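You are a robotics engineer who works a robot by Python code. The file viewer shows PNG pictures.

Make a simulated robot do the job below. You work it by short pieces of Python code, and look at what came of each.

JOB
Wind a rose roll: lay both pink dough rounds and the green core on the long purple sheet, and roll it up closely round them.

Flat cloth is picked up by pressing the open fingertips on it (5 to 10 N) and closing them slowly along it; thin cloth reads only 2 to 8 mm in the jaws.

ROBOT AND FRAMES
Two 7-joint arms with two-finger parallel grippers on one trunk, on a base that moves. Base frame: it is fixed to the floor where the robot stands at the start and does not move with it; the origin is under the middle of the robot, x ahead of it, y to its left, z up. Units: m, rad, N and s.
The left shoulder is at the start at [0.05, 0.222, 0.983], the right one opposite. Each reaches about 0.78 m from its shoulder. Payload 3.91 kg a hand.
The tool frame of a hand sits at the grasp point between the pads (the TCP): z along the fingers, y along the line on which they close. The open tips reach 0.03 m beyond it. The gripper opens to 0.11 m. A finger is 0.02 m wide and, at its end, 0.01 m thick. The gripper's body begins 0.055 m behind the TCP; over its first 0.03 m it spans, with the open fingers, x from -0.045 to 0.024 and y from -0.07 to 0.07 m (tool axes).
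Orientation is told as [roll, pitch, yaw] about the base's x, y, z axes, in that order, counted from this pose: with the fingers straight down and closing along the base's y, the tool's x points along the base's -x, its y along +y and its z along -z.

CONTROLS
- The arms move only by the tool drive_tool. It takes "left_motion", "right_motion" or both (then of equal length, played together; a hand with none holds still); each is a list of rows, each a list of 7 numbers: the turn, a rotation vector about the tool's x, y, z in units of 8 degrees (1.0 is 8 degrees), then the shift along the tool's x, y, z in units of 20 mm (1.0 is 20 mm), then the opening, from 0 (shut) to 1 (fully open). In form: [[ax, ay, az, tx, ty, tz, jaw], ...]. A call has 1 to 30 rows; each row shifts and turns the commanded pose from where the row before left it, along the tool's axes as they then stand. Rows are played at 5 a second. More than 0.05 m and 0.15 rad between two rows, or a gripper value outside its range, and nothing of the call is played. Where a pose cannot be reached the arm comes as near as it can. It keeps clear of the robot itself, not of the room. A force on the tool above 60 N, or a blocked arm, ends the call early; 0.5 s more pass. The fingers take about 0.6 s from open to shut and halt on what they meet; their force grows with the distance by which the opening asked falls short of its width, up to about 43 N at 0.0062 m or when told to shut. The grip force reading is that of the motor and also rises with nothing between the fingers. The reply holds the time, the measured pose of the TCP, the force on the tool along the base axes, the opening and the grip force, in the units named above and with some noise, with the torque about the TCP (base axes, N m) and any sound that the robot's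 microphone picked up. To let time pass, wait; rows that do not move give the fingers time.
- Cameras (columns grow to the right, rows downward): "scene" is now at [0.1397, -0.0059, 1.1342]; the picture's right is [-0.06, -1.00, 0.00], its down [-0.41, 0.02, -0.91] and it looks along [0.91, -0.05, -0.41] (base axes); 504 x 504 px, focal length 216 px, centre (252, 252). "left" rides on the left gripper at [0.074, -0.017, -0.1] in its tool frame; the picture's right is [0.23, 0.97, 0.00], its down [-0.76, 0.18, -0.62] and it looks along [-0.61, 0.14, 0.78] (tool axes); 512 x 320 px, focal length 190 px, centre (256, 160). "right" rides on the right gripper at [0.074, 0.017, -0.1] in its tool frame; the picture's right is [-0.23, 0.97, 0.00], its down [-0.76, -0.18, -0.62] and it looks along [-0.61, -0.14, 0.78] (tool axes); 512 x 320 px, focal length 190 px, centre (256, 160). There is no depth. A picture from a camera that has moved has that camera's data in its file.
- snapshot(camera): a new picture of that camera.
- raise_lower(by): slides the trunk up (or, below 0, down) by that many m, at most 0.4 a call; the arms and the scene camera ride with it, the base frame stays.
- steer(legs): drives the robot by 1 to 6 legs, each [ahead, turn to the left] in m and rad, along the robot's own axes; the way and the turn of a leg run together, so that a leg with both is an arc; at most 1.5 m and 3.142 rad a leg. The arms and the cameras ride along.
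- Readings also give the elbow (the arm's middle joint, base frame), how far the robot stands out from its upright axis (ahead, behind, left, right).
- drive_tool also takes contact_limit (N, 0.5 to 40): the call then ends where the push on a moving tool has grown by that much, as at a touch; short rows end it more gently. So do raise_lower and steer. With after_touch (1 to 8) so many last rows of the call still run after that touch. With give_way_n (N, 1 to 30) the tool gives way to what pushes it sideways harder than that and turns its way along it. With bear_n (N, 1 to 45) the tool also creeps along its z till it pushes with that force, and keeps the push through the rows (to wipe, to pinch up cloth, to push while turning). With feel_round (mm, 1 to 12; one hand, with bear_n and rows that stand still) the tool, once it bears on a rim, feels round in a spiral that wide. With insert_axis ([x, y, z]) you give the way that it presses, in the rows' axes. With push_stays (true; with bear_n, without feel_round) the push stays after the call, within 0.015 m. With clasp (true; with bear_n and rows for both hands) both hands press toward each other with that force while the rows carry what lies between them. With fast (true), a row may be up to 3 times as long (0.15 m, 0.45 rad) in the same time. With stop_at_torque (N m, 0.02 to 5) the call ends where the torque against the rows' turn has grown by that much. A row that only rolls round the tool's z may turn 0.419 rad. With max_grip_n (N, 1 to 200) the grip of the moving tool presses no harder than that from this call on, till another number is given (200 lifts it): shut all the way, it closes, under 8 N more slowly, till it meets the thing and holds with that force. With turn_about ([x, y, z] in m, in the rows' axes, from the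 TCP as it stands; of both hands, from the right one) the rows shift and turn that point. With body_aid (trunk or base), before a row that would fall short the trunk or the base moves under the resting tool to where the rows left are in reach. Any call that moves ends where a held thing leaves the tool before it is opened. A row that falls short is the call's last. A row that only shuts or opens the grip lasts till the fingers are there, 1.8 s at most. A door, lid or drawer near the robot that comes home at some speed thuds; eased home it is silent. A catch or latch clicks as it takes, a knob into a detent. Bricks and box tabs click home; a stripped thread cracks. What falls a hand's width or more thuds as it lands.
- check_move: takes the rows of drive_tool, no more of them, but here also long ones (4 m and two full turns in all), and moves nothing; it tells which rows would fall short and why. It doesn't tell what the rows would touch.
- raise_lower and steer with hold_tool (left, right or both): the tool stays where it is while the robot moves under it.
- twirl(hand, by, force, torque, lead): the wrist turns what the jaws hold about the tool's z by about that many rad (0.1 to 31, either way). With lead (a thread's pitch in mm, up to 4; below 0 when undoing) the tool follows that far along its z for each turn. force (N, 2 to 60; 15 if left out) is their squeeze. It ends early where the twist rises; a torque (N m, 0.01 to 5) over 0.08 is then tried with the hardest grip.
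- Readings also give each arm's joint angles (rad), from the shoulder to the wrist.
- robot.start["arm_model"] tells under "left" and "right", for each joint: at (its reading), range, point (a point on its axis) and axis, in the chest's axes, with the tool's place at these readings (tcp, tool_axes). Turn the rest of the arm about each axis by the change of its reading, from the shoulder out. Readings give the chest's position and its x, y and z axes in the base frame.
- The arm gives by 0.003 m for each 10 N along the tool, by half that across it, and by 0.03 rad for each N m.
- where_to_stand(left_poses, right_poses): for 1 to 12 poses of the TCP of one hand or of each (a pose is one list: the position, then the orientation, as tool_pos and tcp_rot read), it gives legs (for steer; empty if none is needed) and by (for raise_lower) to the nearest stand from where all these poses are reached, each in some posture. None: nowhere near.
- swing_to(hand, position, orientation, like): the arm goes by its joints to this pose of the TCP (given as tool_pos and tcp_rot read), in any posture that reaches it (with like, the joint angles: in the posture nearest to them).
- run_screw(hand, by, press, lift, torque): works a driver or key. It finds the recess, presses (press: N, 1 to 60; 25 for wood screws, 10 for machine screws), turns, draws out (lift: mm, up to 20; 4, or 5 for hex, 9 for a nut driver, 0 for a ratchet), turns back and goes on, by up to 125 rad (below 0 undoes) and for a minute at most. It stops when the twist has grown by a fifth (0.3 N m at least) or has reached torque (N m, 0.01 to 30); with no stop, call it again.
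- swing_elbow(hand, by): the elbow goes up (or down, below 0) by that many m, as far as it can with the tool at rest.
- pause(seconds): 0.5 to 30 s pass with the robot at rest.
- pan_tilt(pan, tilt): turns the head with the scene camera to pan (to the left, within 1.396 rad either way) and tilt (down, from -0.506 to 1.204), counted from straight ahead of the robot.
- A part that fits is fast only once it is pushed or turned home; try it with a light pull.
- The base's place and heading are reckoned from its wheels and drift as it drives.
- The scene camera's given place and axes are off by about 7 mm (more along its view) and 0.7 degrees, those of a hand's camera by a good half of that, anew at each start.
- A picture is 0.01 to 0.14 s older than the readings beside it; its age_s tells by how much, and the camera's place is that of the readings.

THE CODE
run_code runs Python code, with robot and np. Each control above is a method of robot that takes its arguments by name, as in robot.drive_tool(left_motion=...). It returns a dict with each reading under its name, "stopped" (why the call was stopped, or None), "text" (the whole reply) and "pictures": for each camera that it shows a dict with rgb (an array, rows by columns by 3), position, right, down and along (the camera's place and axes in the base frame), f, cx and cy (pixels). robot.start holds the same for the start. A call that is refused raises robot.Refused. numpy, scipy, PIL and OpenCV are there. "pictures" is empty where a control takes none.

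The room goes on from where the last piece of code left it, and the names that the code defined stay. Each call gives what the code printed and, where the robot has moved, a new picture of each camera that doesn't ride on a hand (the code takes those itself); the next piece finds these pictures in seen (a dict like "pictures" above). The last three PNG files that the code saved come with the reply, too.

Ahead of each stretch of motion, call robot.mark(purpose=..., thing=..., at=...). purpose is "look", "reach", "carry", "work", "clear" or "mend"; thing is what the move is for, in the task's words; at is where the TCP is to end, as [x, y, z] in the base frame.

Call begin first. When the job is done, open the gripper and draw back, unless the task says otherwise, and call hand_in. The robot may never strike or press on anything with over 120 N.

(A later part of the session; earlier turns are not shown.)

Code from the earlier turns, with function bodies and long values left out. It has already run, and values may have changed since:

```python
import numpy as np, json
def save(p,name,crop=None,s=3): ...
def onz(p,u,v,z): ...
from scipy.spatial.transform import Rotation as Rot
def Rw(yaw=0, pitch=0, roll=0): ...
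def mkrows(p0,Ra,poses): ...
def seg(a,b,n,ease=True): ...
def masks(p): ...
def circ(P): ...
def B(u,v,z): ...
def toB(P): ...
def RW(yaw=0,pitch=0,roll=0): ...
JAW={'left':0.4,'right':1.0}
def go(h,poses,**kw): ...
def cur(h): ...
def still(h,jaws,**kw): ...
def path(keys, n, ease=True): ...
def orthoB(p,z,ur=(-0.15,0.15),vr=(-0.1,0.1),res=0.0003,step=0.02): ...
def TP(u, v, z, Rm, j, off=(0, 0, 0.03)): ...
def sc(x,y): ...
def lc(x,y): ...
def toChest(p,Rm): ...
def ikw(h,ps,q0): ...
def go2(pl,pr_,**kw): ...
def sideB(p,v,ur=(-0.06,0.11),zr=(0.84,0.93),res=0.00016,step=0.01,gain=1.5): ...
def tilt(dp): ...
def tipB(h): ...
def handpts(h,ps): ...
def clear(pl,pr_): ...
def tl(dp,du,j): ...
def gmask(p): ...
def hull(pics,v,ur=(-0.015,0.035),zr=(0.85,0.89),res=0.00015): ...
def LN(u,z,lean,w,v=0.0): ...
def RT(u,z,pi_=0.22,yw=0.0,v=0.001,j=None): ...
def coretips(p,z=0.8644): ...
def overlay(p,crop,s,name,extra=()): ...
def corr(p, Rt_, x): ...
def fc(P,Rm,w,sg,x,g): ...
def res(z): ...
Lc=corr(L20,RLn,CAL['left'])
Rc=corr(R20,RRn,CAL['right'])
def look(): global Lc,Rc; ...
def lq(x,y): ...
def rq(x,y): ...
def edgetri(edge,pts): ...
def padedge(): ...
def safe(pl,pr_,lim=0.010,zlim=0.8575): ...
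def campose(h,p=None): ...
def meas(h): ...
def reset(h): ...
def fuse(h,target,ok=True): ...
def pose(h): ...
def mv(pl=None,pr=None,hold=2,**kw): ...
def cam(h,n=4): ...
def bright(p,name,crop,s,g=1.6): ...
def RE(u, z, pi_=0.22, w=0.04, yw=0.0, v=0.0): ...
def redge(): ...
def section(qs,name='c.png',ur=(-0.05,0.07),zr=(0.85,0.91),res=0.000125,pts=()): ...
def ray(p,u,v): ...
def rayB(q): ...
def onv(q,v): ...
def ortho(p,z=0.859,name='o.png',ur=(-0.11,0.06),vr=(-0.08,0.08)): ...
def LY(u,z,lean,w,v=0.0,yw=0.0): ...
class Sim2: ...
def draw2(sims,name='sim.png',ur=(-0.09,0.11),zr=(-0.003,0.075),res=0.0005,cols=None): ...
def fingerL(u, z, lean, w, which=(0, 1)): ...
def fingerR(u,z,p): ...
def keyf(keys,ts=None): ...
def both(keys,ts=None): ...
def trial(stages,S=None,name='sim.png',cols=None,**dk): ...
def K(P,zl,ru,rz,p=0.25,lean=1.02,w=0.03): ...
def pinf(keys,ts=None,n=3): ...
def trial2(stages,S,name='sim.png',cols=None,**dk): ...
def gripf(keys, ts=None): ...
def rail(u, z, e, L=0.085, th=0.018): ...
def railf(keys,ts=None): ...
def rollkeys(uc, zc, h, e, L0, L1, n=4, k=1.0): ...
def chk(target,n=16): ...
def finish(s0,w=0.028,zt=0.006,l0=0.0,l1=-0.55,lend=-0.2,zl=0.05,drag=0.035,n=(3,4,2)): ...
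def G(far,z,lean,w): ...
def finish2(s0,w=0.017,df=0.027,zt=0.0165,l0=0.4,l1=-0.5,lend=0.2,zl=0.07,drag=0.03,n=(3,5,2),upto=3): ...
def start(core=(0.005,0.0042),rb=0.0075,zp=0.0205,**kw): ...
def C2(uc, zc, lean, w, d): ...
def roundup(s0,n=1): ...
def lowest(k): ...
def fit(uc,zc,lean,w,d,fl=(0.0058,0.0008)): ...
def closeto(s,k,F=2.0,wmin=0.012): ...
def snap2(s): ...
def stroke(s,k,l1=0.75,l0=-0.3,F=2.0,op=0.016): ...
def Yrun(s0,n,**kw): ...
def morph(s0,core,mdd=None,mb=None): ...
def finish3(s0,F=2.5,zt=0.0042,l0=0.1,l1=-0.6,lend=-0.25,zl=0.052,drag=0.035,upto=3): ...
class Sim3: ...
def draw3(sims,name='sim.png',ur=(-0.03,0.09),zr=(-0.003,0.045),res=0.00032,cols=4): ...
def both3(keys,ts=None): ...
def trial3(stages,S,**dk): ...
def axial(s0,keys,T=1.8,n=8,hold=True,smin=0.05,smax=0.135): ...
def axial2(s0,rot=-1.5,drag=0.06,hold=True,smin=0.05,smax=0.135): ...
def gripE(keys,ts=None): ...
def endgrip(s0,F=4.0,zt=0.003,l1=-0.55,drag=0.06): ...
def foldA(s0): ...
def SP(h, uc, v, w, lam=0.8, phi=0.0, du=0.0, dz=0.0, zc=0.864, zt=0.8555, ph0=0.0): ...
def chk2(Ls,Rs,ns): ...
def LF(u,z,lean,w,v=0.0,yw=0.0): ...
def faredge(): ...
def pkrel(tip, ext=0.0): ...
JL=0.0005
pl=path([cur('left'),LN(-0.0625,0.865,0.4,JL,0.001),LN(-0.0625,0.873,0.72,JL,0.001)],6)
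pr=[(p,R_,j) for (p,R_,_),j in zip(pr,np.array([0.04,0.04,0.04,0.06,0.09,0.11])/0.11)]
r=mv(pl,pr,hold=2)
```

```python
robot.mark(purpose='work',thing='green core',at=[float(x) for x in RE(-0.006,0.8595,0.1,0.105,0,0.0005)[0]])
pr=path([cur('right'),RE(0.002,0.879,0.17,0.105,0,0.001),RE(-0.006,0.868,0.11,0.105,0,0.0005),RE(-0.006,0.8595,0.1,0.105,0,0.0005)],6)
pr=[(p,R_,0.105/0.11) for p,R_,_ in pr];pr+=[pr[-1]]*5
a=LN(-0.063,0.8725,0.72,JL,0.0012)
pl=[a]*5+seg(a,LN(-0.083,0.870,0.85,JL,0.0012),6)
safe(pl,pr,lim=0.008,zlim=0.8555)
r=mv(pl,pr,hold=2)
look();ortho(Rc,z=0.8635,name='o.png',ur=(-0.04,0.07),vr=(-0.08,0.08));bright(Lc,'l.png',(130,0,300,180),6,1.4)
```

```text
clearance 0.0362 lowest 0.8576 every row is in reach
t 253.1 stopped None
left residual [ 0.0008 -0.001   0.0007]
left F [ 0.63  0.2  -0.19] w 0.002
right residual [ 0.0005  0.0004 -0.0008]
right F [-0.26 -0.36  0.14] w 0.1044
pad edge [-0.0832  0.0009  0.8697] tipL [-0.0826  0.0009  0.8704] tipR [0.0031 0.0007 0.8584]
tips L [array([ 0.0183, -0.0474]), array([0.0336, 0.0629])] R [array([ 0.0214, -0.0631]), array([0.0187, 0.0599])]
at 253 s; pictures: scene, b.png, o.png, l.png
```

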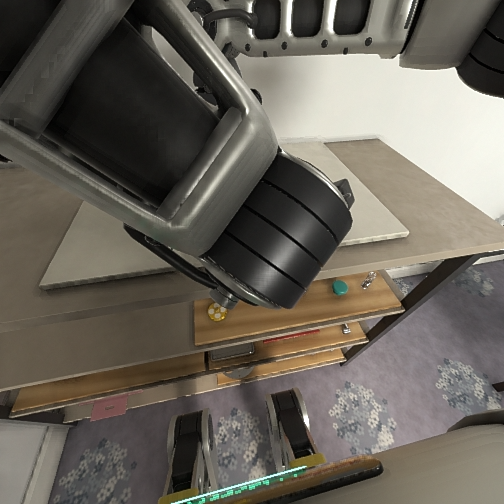

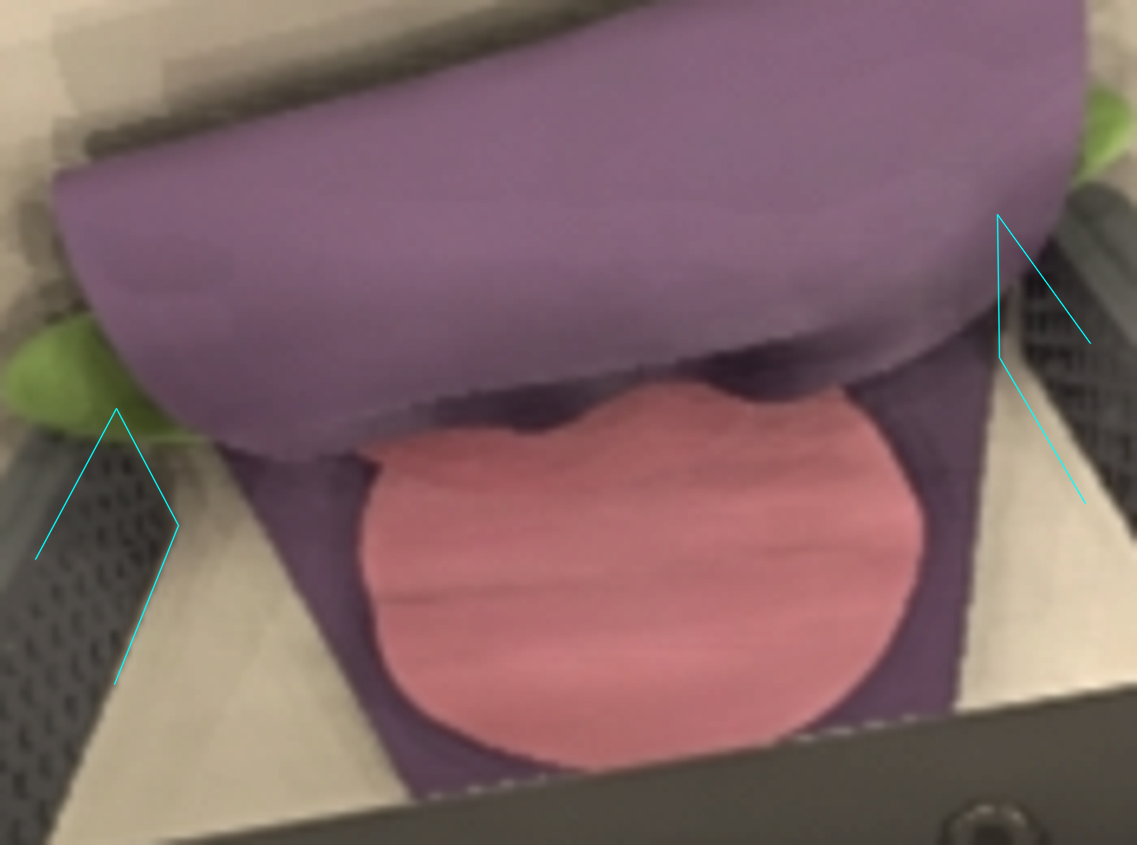

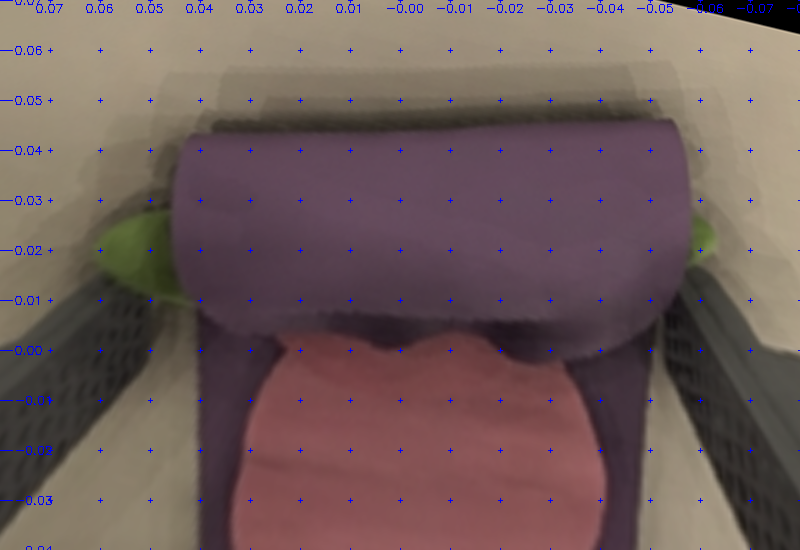

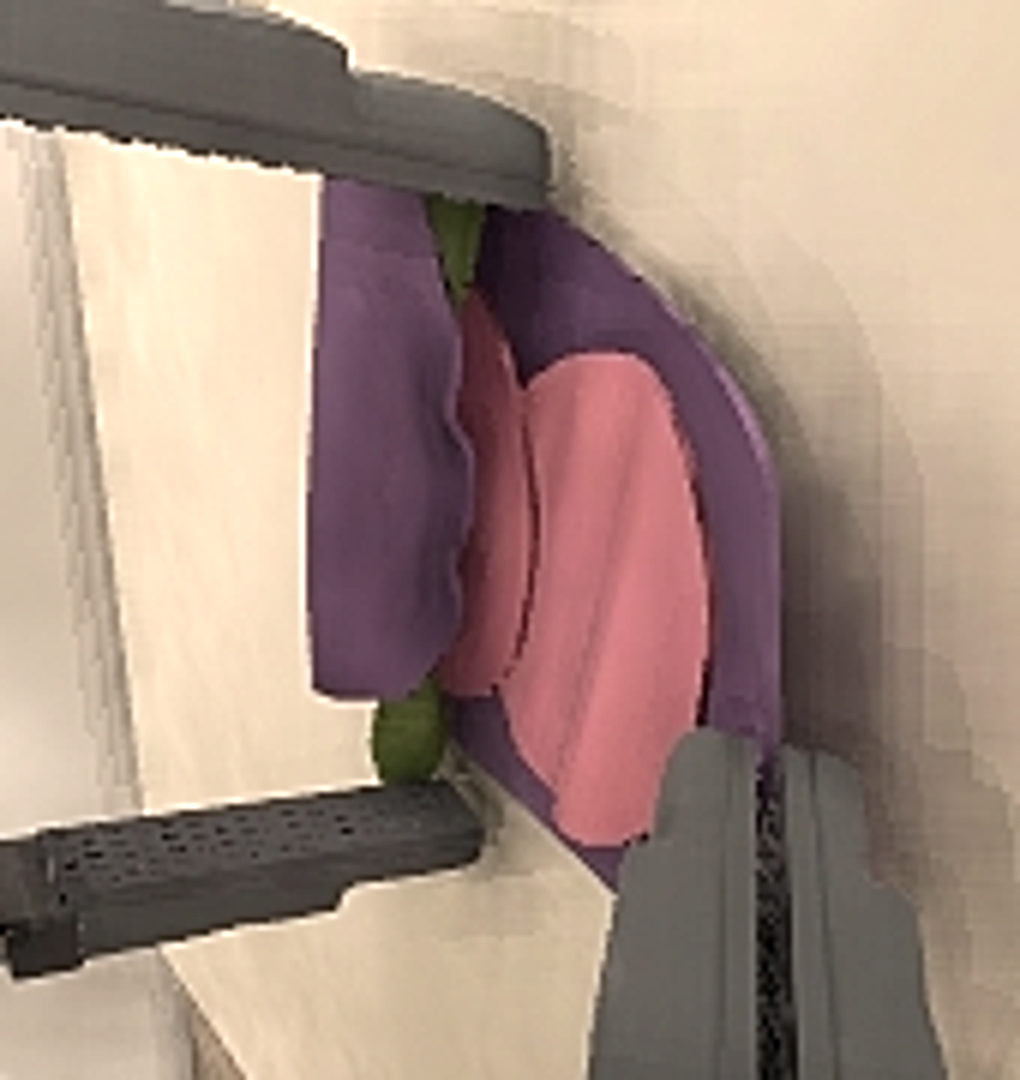

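```python
robot.mark(purpose='work',thing='purple sheet',at=[float(x) for x in LN(-0.0925,0.870,0.85,JL,0.002)[0]])
pl=seg(cur('left'),LN(-0.0925,0.870,0.85,JL,0.002),4)
safe(pl,[cur('right')]*4,lim=0.008,zlim=0.8555)
r=mv(pl,None,hold=2)
look();ortho(Rc,z=0.8635,name='o.png',ur=(-0.04,0.07),vr=(-0.08,0.08));bright(Lc,'l.png',(130,0,300,180),6,1.4)
```

```text
clearance 0.0718 lowest 0.8573 every row is in reach
t 254.4 stopped None
left residual [ 0.0006 -0.0005 -0.    ]
left F [ 0.19 -0.24  0.32] w 0.002
right residual [ 0.0003  0.0002 -0.0004]
right F [-0.51  0.13  0.86] w 0.1044
pad edge [-0.0928  0.0019  0.8694] tipL [-0.0921  0.0019  0.8702] tipR [0.0032 0.0007 0.8582]
tips L [array([ 0.0169, -0.0477]), array([0.0351, 0.0645])] R [array([ 0.0232, -0.0599]), array([0.0202, 0.0583])]
at 254 s; pictures: scene, b.png, o.png, l.png
```

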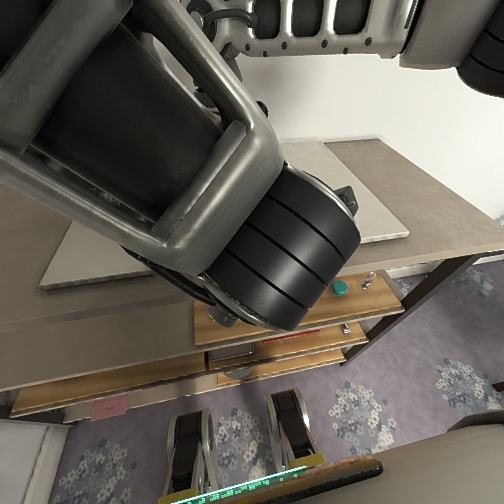

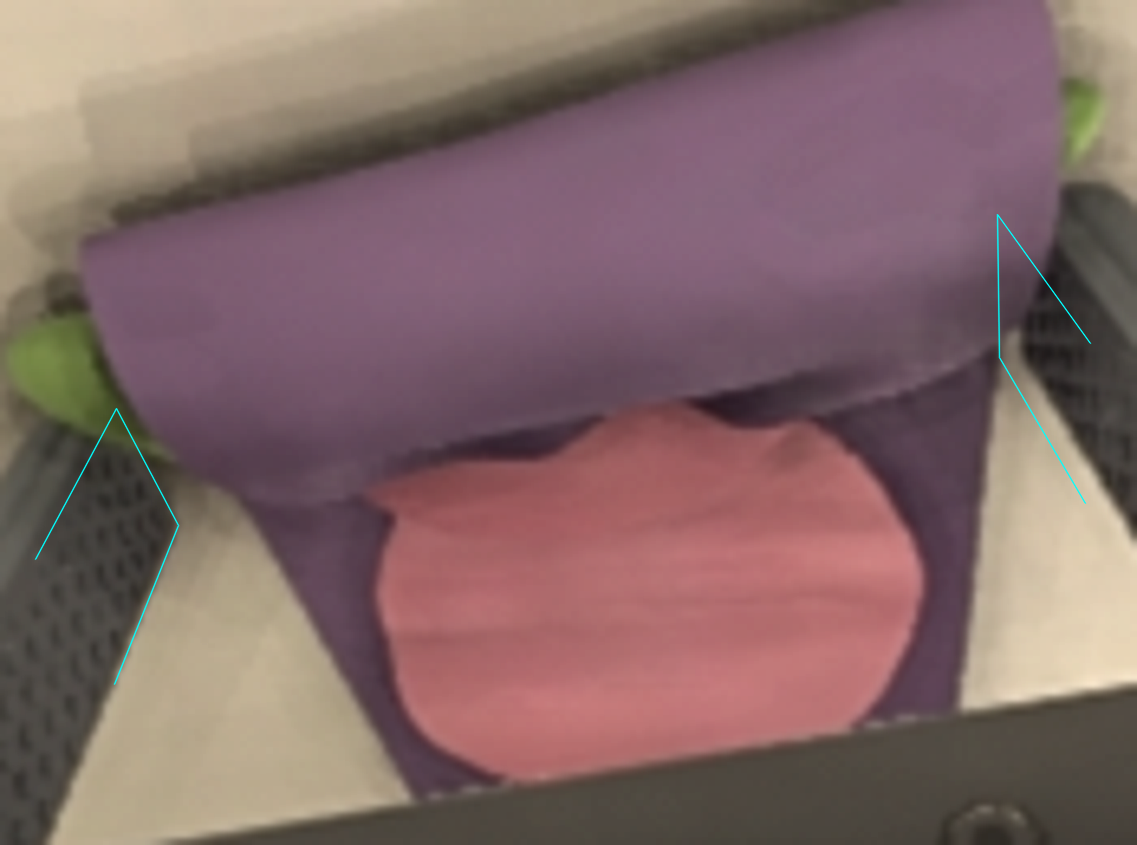

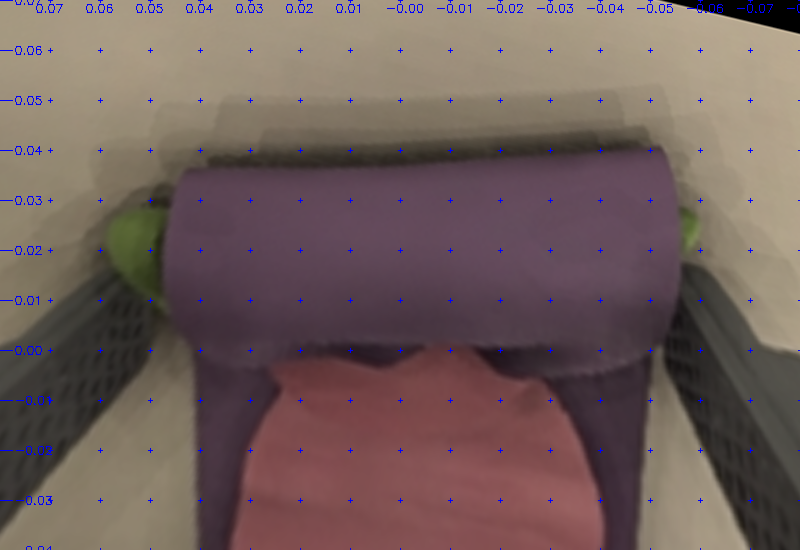

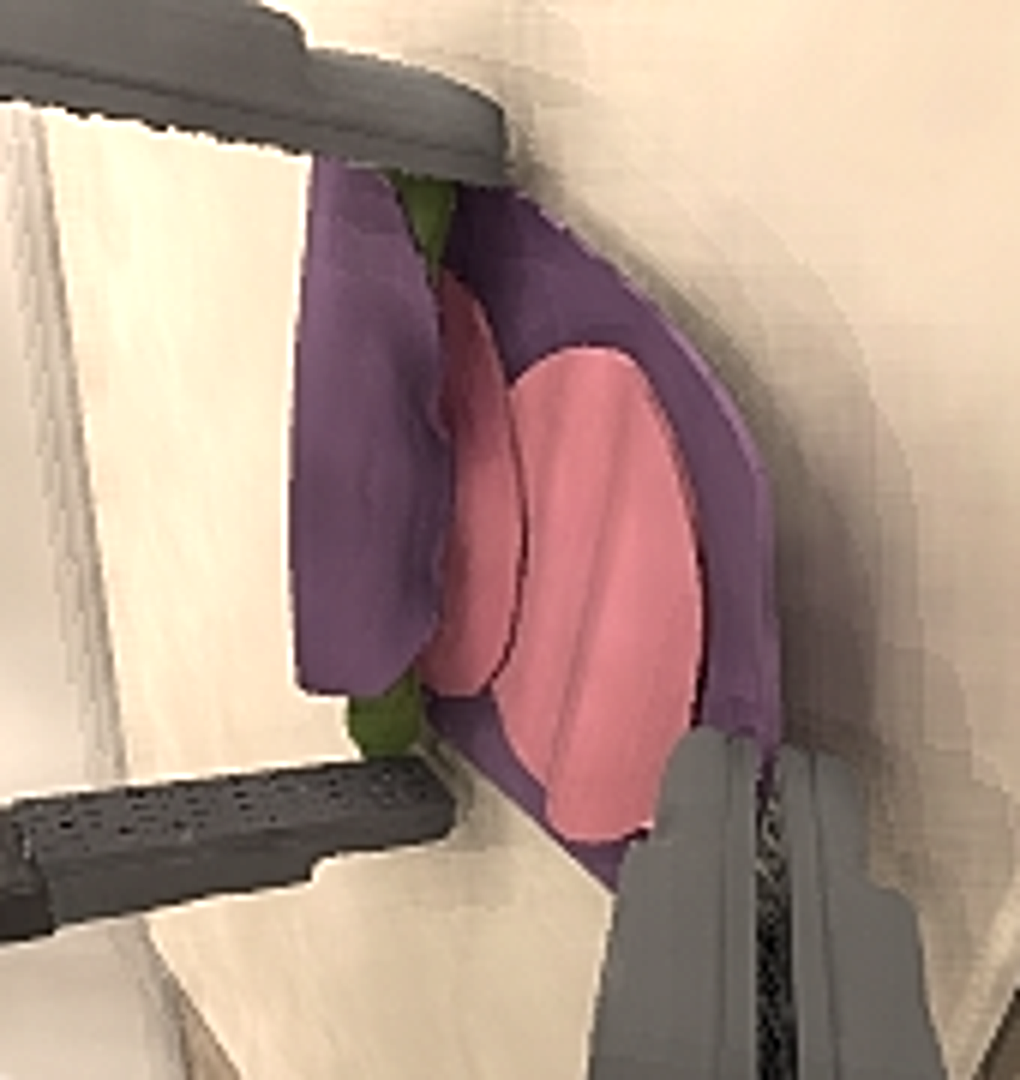

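```python
robot.mark(purpose='work',thing='green core',at=[float(x) for x in RE(-0.010,0.8636,0.1,0.026,0,-0.002)[0]])
ks=[(-0.012,0.8603,0.105),(-0.021,0.8635,0.105),(-0.028,0.8655,0.092),(-0.030,0.866,0.07),(-0.030,0.865,0.048),(-0.028,0.864,0.026),(-0.024,0.8636,0.026),(-0.019,0.8636,0.026),(-0.014,0.8636,0.026),(-0.011,0.8636,0.026)]
pr=[RE(u,z,0.1,w,0,v) for (u,z,w),v in zip(ks,np.linspace(0.0005,-0.003,len(ks)))]
safe([cur('left')]*len(pr),pr,lim=0.008,zlim=0.8555)
r=mv(None,pr,hold=2);print(redge())
look();ortho(Rc,z=0.8635,name='o.png',ur=(-0.04,0.07),vr=(-0.08,0.08));bright(Lc,'l.png',(130,0,300,180),6,1.4)
```

```text
clearance 0.0547 lowest 0.8584 every row is in reach
t 256.9 stopped None
left residual [ 0.0004 -0.0003 -0.    ]
left F [ 0.58  0.22 -0.4 ] w 0.002
right residual [0.0002 0.001  0.0008]
right F [-0.22  0.1  -0.07] w 0.0265
pad edge [-0.0927  0.0018  0.8694] tipL [-0.092   0.0018  0.8702] tipR [-0.0019 -0.0027  0.8629]
[-0.0109 -0.0027  0.8638]
tips L [array([ 0.0315, -0.0594]), array([0.0458, 0.0734])] R [array([ 0.0207, -0.0634]), array([0.0149, 0.0635])]
at 257 s; pictures: scene, b.png, o.png, l.png
```

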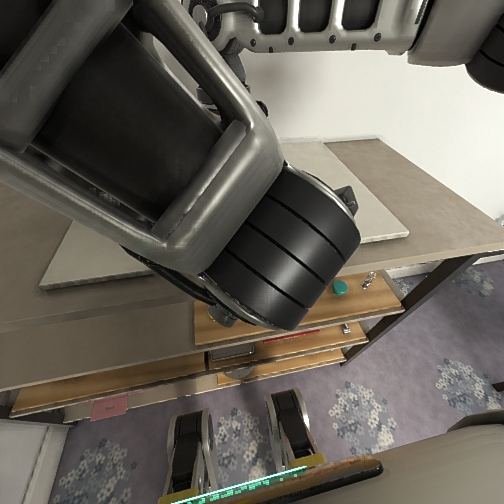

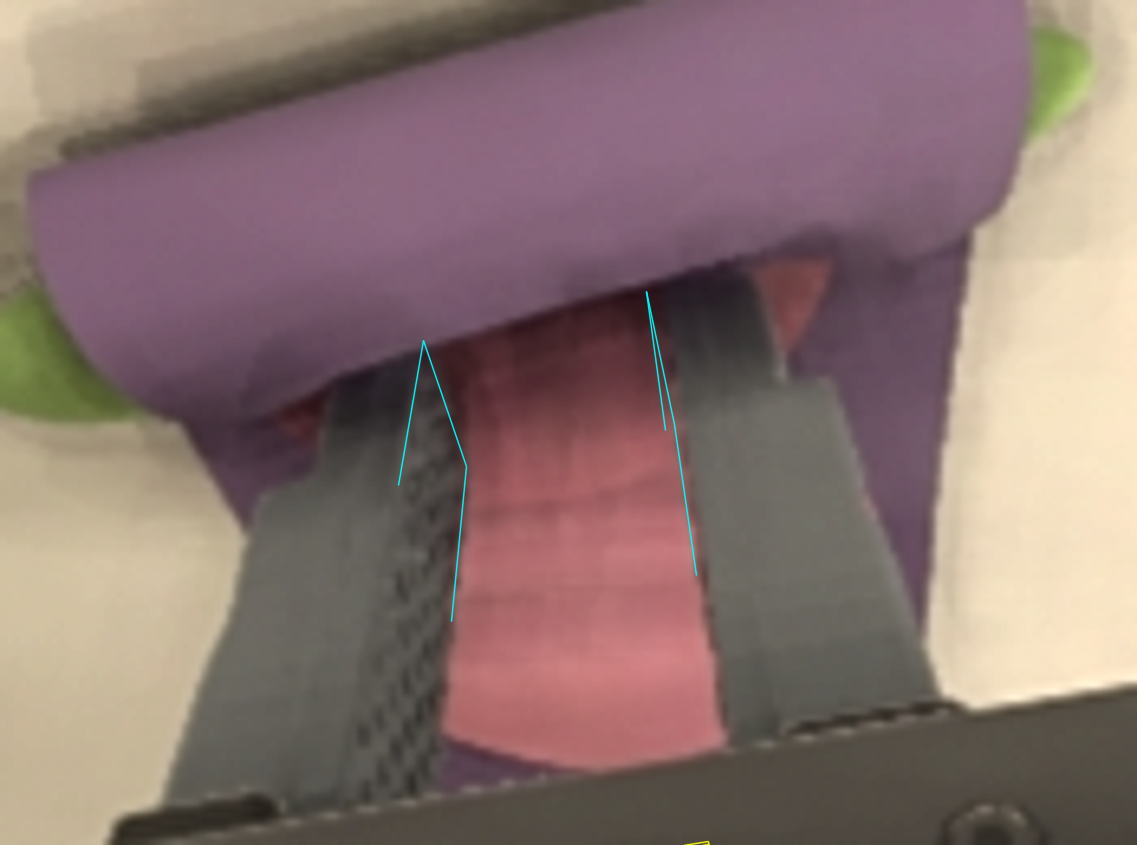

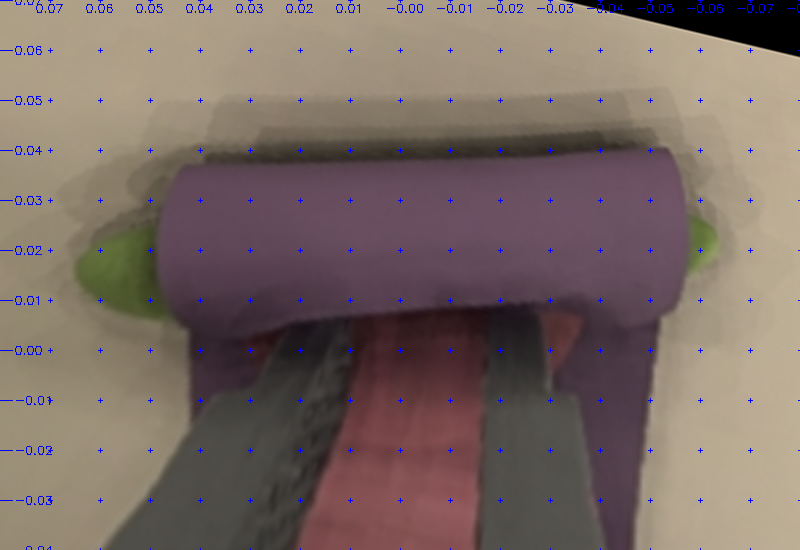

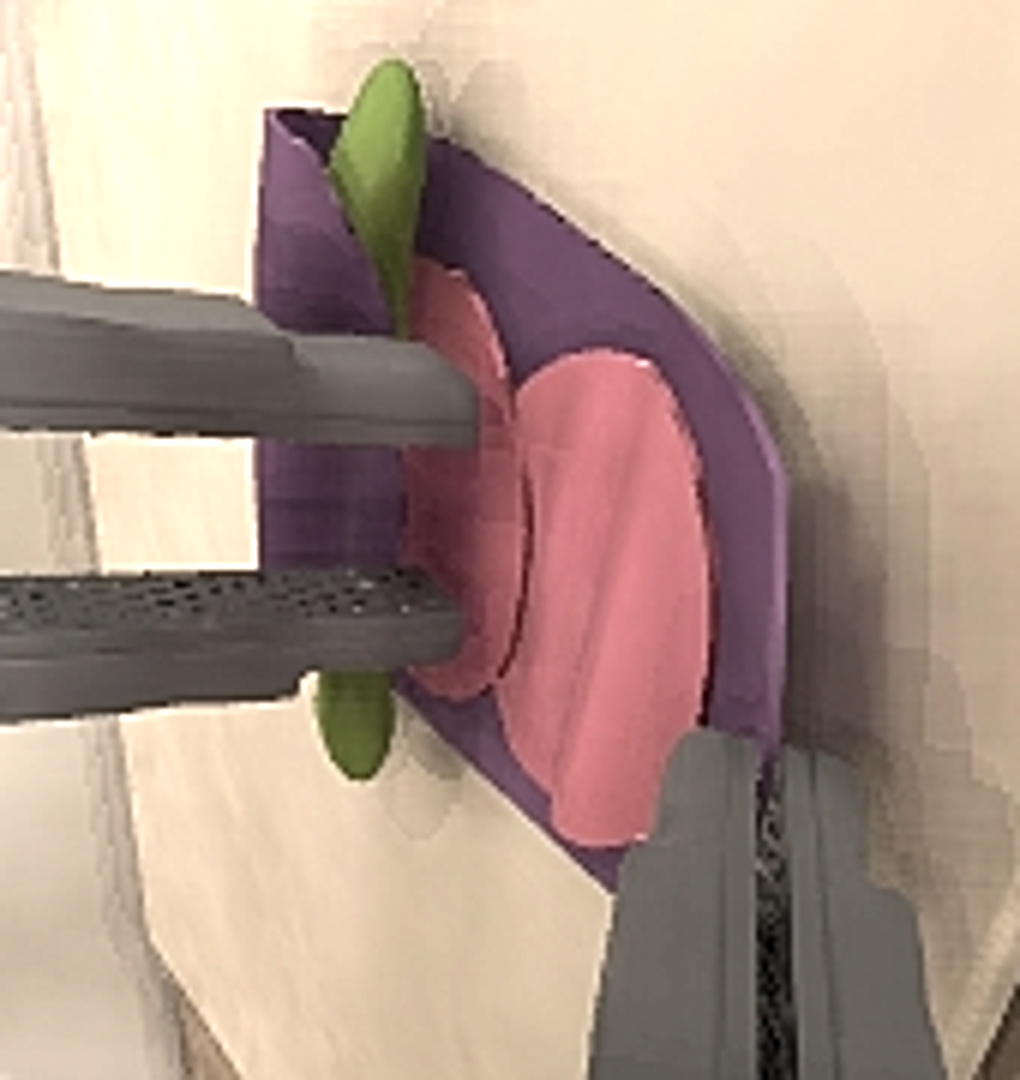

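```python
Z0=0.8555
def LP(u,h,lean,v=0.0): return TP(u,v,Z0+h,RW(np.pi/2,-lean),JL/0.11)
RWAIT=SP('right',0.022,-0.125,0.05,lam=0.85,dz=0.035)
robot.mark(purpose='work',thing='purple sheet',at=[float(x) for x in LP(-0.024,0.083,0.3)[0]])
pr=path([cur('right'),RE(-0.015,0.872,0.1,0.026,0,-0.004),RE(-0.010,0.90,0.12,0.03,0.15,-0.035),RE(0.005,0.91,0.1,0.04,0.7,-0.11),RWAIT],16)+[RWAIT]*4
jw=[0.026]*8+[0.032,0.038,0.044]+[0.05]*9;pr=[(p,R_,w/0.11) for (p,R_,_),w in zip(pr,jw)]
a=cur('left');pl=[a]*8+path([a,LP(-0.086,0.028,0.8,0.0015),LP(-0.064,0.06,0.58,0.0005),LP(-0.024,0.083,0.3,-0.0005)],12)
print(np.abs(np.array(mkrows(*pose('right'),pr)))[:,:6].max(0))
rw=np.array(mkrows(*pose('right'),pr));print((np.linalg.norm(rw[:,:3],axis=1)*np.radians(8)).round(2))
safe(pl,pr,lim=0.012,zlim=0.8575)
for tgt in [LP(0.08,0.025,0.0),LP(0.088,0.016,0.0),LP(0.088,0.016,0.12)]:
    print(robot.check_move(left_motion=mkrows(*pose('left'),pl+seg(pl[-1],tgt,6)),right_motion=mkrows(*pose('right'),pr+[pr[-1]]*6))['text'][:200])
```

```text
[0.2604 1.0661 0.9752 0.261  0.8649 0.5364]
[0.   0.02 0.06 0.08 0.09 0.12 0.13 0.14 0.13 0.15 0.18 0.2  0.2  0.18 0.15 0.11 0.   0.   0.   0.  ]
clearance 0.0576 lowest 0.8625 every row is in reach
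every row is in reach
every row is in reach
every row is in reach
at 257 s; pictures: scene
```

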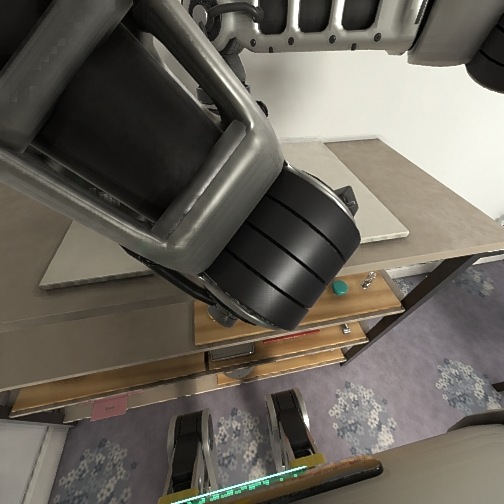

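```python
import inspect
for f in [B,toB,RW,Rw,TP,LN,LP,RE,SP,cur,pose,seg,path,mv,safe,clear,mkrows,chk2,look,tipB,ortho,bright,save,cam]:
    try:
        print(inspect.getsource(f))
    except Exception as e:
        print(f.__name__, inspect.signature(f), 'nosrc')
print(len(pl),len(pr))
print(pl[0],pl[-1])
print(pr[0],pr[-1])
```

```text
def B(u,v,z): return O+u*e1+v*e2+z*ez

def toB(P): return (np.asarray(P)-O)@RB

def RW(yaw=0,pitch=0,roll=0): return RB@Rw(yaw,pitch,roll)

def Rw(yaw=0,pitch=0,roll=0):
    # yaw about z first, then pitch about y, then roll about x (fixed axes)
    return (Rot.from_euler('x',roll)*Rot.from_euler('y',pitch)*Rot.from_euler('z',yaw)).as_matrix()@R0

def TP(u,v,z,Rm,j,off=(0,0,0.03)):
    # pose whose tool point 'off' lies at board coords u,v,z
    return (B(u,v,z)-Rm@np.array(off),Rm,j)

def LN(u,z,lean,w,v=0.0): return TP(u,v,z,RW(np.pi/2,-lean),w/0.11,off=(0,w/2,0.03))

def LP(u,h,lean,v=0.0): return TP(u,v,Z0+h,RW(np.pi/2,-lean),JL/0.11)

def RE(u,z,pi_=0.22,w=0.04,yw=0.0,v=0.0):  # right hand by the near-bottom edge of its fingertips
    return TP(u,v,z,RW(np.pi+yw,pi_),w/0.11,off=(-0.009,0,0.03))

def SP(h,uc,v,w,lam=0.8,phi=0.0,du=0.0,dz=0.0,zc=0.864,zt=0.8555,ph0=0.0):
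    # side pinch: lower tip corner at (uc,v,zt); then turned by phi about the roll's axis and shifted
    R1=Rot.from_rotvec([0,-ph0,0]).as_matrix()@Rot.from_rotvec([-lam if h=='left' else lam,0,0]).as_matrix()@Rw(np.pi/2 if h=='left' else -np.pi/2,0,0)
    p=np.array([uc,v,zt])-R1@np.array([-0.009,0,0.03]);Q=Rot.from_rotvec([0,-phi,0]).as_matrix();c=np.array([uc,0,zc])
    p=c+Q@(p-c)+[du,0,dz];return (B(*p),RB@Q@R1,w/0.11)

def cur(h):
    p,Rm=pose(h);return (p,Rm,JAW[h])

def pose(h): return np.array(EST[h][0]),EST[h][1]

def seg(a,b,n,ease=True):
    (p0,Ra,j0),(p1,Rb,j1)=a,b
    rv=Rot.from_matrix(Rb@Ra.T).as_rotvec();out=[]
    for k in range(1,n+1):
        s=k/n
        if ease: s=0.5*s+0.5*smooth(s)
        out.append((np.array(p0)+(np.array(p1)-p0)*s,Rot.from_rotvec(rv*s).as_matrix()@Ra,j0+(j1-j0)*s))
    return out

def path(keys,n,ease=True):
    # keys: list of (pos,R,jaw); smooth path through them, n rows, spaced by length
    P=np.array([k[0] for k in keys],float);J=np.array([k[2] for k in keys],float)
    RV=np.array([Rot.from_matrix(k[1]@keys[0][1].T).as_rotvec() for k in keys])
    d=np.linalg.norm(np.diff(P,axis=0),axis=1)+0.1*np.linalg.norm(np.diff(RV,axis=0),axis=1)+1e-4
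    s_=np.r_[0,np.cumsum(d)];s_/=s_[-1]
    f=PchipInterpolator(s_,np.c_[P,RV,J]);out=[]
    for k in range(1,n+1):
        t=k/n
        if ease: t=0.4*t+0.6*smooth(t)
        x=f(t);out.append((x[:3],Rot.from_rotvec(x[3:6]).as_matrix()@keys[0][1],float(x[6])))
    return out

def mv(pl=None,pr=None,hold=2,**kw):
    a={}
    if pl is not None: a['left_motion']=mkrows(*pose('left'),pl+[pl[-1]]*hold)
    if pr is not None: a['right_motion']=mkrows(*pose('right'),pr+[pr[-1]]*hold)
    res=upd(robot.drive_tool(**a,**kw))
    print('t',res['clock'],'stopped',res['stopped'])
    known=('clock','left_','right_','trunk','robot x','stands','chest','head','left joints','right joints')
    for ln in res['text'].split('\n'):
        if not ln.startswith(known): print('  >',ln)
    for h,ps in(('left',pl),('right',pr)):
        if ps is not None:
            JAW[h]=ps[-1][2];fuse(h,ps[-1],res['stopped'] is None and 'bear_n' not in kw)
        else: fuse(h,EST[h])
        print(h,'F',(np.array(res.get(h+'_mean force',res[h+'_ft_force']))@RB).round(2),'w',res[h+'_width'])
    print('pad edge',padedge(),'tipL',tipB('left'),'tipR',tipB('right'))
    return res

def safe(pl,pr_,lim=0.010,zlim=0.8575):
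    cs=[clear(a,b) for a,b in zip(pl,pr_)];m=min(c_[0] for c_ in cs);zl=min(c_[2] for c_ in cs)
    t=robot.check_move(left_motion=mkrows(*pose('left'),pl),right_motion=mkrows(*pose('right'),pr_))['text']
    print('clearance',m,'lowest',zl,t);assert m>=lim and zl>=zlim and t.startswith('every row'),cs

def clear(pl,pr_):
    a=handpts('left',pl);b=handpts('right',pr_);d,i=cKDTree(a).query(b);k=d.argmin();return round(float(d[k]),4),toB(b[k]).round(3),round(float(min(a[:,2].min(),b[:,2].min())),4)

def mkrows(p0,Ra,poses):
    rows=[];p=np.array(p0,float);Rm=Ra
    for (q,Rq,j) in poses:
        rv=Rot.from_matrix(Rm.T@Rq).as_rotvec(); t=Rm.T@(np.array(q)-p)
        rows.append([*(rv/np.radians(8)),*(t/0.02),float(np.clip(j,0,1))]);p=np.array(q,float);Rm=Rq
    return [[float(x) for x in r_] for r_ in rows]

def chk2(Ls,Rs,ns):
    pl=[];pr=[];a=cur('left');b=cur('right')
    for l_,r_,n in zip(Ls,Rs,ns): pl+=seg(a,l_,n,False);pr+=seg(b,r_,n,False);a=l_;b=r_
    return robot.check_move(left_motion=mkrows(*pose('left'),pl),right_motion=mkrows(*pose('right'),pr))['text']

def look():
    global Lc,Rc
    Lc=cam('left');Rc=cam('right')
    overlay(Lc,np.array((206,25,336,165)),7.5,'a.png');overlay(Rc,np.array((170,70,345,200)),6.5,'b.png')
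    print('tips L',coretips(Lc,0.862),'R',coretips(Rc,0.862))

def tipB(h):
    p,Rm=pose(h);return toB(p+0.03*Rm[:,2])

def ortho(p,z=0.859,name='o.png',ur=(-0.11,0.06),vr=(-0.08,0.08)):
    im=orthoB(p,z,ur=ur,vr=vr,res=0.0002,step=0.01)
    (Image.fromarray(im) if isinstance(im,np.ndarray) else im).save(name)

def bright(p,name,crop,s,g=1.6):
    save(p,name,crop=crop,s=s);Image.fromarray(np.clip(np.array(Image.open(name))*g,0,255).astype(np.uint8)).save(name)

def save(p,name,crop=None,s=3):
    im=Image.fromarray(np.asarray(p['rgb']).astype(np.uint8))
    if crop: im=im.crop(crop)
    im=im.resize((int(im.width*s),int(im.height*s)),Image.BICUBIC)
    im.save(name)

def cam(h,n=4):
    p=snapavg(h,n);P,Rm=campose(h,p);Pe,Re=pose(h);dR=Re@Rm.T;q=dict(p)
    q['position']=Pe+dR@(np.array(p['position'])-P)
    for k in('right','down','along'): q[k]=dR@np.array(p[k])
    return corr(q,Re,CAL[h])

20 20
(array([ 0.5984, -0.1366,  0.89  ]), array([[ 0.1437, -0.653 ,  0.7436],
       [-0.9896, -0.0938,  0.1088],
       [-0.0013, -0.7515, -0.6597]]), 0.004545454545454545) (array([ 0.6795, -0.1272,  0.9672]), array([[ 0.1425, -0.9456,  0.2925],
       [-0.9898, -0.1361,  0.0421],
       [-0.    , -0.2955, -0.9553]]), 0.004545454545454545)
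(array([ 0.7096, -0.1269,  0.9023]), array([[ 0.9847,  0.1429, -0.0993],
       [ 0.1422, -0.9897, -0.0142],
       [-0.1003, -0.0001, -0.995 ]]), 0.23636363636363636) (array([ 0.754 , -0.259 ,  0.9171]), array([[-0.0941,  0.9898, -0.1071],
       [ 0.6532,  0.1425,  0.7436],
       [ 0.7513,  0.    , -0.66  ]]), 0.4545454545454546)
at 257 s; pictures: none, as the robot has not moved
```

```python
Lc=cam('left');Rc=cam('right')
save(Lc,'a.png',s=2.5);save(Rc,'b.png',s=2.5)
Sc=robot.snapshot('scene')
Sc=Sc['pictures']['scene'] if 'pictures' in Sc else Sc
save(Sc,'c.png',s=2)
for i,(a,b) in enumerate(zip(pl,pr)): print(i,toB(a[0]+0.03*a[1][:,2]).round(4),toB(b[0]+0.03*b[1][:,2]).round(4),round(b[2]*0.11,4))
```

```text
Traceback (most recent call last):
  File "code198", line 3, in <module>
    Sc=robot.snapshot('scene')
TypeError: Robot.__getattr__.<locals>.call() takes 0 positional arguments but 1 was given
at 257 s; pictures: a.png, b.png
```

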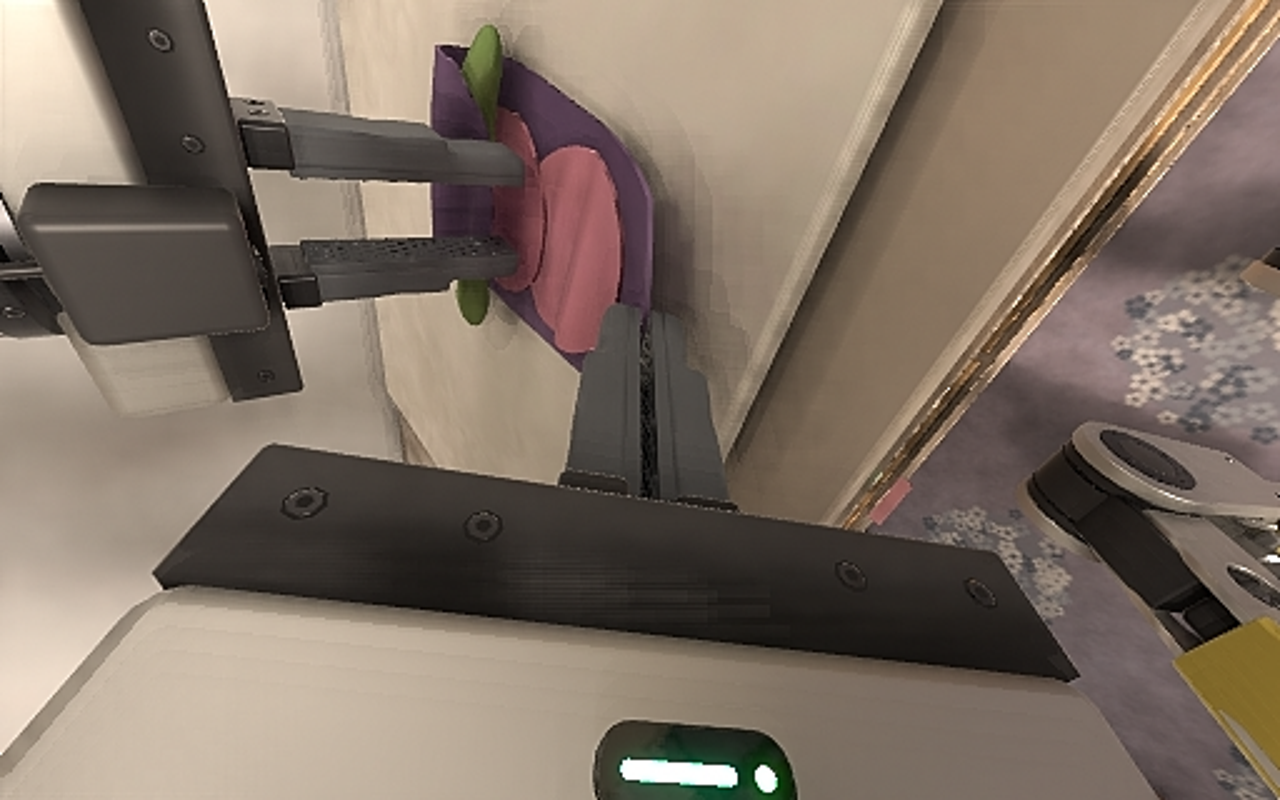

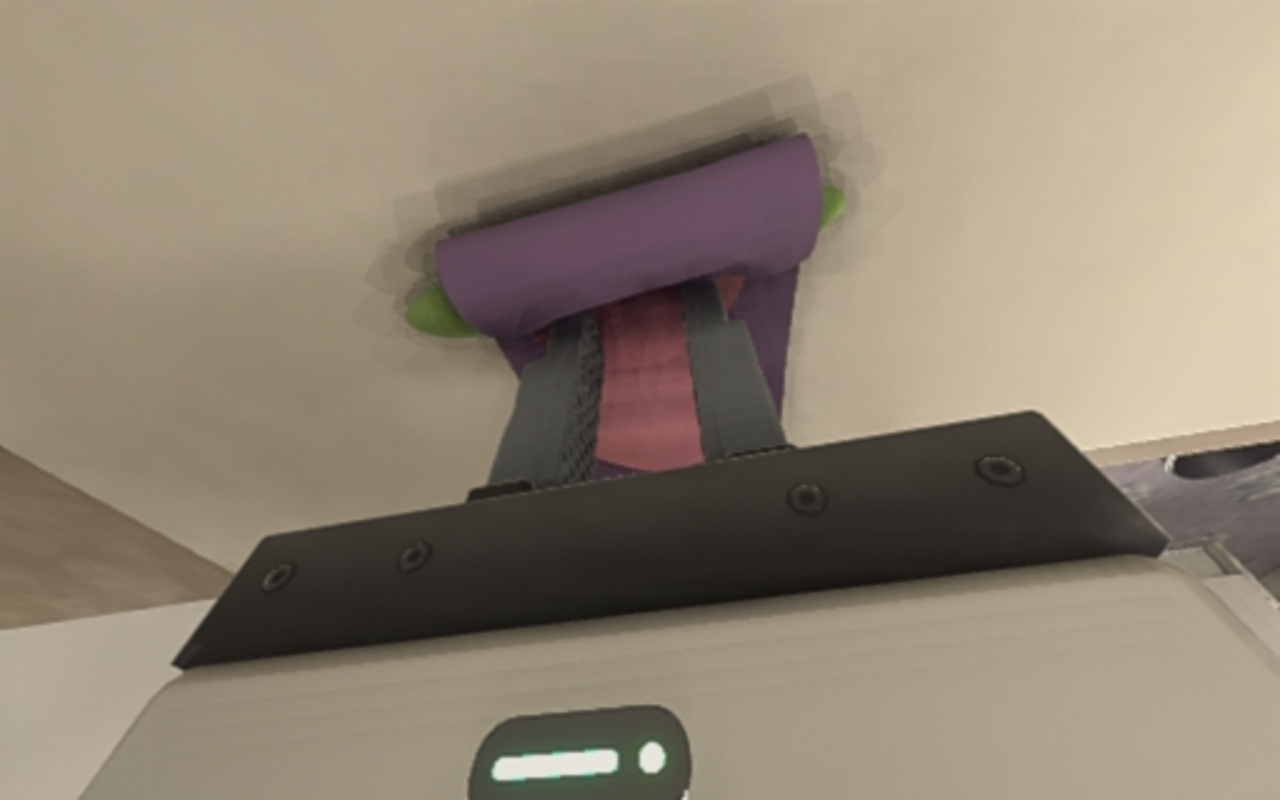

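```python
for i,(a,b) in enumerate(zip(pl,pr)): print(i,toB(a[0]+0.03*a[1][:,2]).round(4),toB(b[0]+0.03*b[1][:,2]).round(4),round(b[2]*0.11,4))
def rowlim(h,ps):
    r=np.array(mkrows(*pose(h),ps));return (np.linalg.norm(r[:,:3],axis=1)*np.radians(8)).max().round(3),(np.linalg.norm(r[:,3:6],axis=1)*0.02).max().round(4)
print(rowlim('left',pl),rowlim('right',pr))
r=np.array(mkrows(*pose('right'),pr));print((np.linalg.norm(r[:,:3],axis=1)*np.radians(8)).round(3))
```

```text
0 [-0.092   0.0018  0.8702] [-0.0061 -0.0045  0.8724] 0.026
1 [-0.092   0.0018  0.8702] [-0.0056 -0.0111  0.8828] 0.026
2 [-0.092   0.0018  0.8702] [-0.0034 -0.0227  0.8933] 0.026
3 [-0.092   0.0018  0.8702] [-0.0007 -0.0361  0.8996] 0.026
4 [-0.092   0.0018  0.8702] [ 0.002  -0.0513  0.9031] 0.026
5 [-0.092   0.0018  0.8702] [ 0.0051 -0.0686  0.906 ] 0.026
6 [-0.092   0.0018  0.8702] [ 0.0083 -0.0857  0.9081] 0.026
7 [-0.092   0.0018  0.8702] [ 0.011  -0.0998  0.9092] 0.026
8 [-0.0899  0.0017  0.8753] [ 0.0131 -0.1092  0.9091] 0.032
9 [-0.0867  0.0015  0.8823] [ 0.0158 -0.1158  0.9076] 0.038
10 [-0.0824  0.0013  0.89  ] [ 0.0184 -0.12    0.9055] 0.044
11 [-0.0774  0.0011  0.8985] [ 0.0206 -0.122   0.9032] 0.05
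12 [-0.0717  0.0008  0.9069] [ 0.0219 -0.1223  0.9012] 0.05
13 [-0.0651  0.0005  0.9144] [ 0.0225 -0.1215  0.8995] 0.05
14 [-0.0577  0.0003  0.9208] [ 0.0224 -0.1203  0.8982] 0.05
15 [-0.0498  0.0001  0.9265] [ 0.022  -0.1191  0.8973] 0.05
16 [-0.0419 -0.0001  0.9311] [ 0.022  -0.1191  0.8973] 0.05
17 [-0.0345 -0.0003  0.9347] [ 0.022  -0.1191  0.8973] 0.05
18 [-0.0284 -0.0004  0.9371] [ 0.022  -0.1191  0.8973] 0.05
19 [-0.024  -0.0005  0.9385] [ 0.022  -0.1191  0.8973] 0.05
(np.float64(0.063), np.float64(0.0119)) (np.float64(0.197), np.float64(0.0177))
[0.002 0.024 0.062 0.079 0.095 0.118 0.133 0.136 0.133 0.154 0.181 0.197 0.197 0.181 0.152 0.112 0.    0.    0.    0.   ]
at 257 s; pictures: none, as the robot has not moved
```

```python
def retime(lists,n,wrot=1.0):
    # lists: [ [start]+rows for each hand ]; resample at even 'cost'
    m=len(lists[0]);c=np.zeros(m-1)
    for L_ in lists:
        for i in range(m-1):
            a=np.linalg.norm(Rot.from_matrix(L_[i+1][1]@L_[i][1].T).as_rotvec())/0.14
            c[i]=max(c[i],a)
    c=np.maximum(c,1.0);s_=np.r_[0,np.cumsum(c)];ts=np.interp(np.linspace(0,s_[-1],n+1)[1:],s_,np.arange(m))
    out=[]
    for L_ in lists:
        o=[]
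        for t in ts:
            i=min(int(t),m-2);f=t-i;a,b=L_[i],L_[i+1]
            rv=Rot.from_matrix(b[1]@a[1].T).as_rotvec()
            o.append((np.array(a[0])+(np.array(b[0])-a[0])*f,Rot.from_rotvec(rv*f).as_matrix()@a[1],a[2]+(b[2]-a[2])*f))
        out.append(o)
    return out
def fixjaw(ps,j0):
    # make each change of the opening 0 or >=0.003
    out=[];j=j0
    for k,(p,Rm,jj) in enumerate(ps):
        if abs(jj-j)*0.11>=0.003 : j=jj
        out.append((p,Rm,j))
    jl=ps[-1][2]
    if abs(out[-1][2]-jl)>1e-9:
        jo=out[-1][2];out=[(p,Rm,jl if (abs(jj-jo)<1e-12 and abs(jo-j0)>1e-12) else jj) for p,Rm,jj in out]
    return out
pl2,pr2=retime([[cur('left')]+pl,[cur('right')]+pr],23)
pl2=[(p,Rm,JL/0.11) for p,Rm,j in pl2];pr2=fixjaw(pr2,JAW['right'])
print(rowlim('left',pl2),rowlim('right',pr2),[round(p[2]*0.11,4) for p in pr2])
safe(pl2,pr2)
robot.mark(purpose='work',thing='purple sheet',at=[float(x) for x in pl2[-1][0]])
res=mv(pl2,pr2,hold=2)
Lc=cam('left');Rc=cam('right')
save(Lc,'a.png',s=2.5);save(Rc,'b.png',s=2.5)
```

```text
(np.float64(0.055), np.float64(0.0106)) (np.float64(0.131), np.float64(0.0165)) [0.026, 0.026, 0.026, 0.026, 0.026, 0.026, 0.026, 0.026, 0.026, np.float64(0.0341), np.float64(0.039), np.float64(0.0434), np.float64(0.05), np.float64(0.05), np.float64(0.05), np.float64(0.05), np.float64(0.05), np.float64(0.05), np.float64(0.05), np.float64(0.05), np.float64(0.05), np.float64(0.05), np.float64(0.05)]
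clearance 0.0576 lowest 0.8625 every row is in reach
t 262.0 stopped None
left residual [ 0.0006 -0.0001 -0.0013]
left F [0.17 0.03 0.06] w 0.002
right residual [-0.0004  0.0003 -0.0008]
right F [ 0.15  0.03 -0.08] w 0.0505
pad edge [-0.0248 -0.0005  0.9378] tipL [-0.0238 -0.0005  0.9381] tipR [ 0.0219 -0.119   0.897 ]
at 262 s; pictures: scene, a.png, b.png
```

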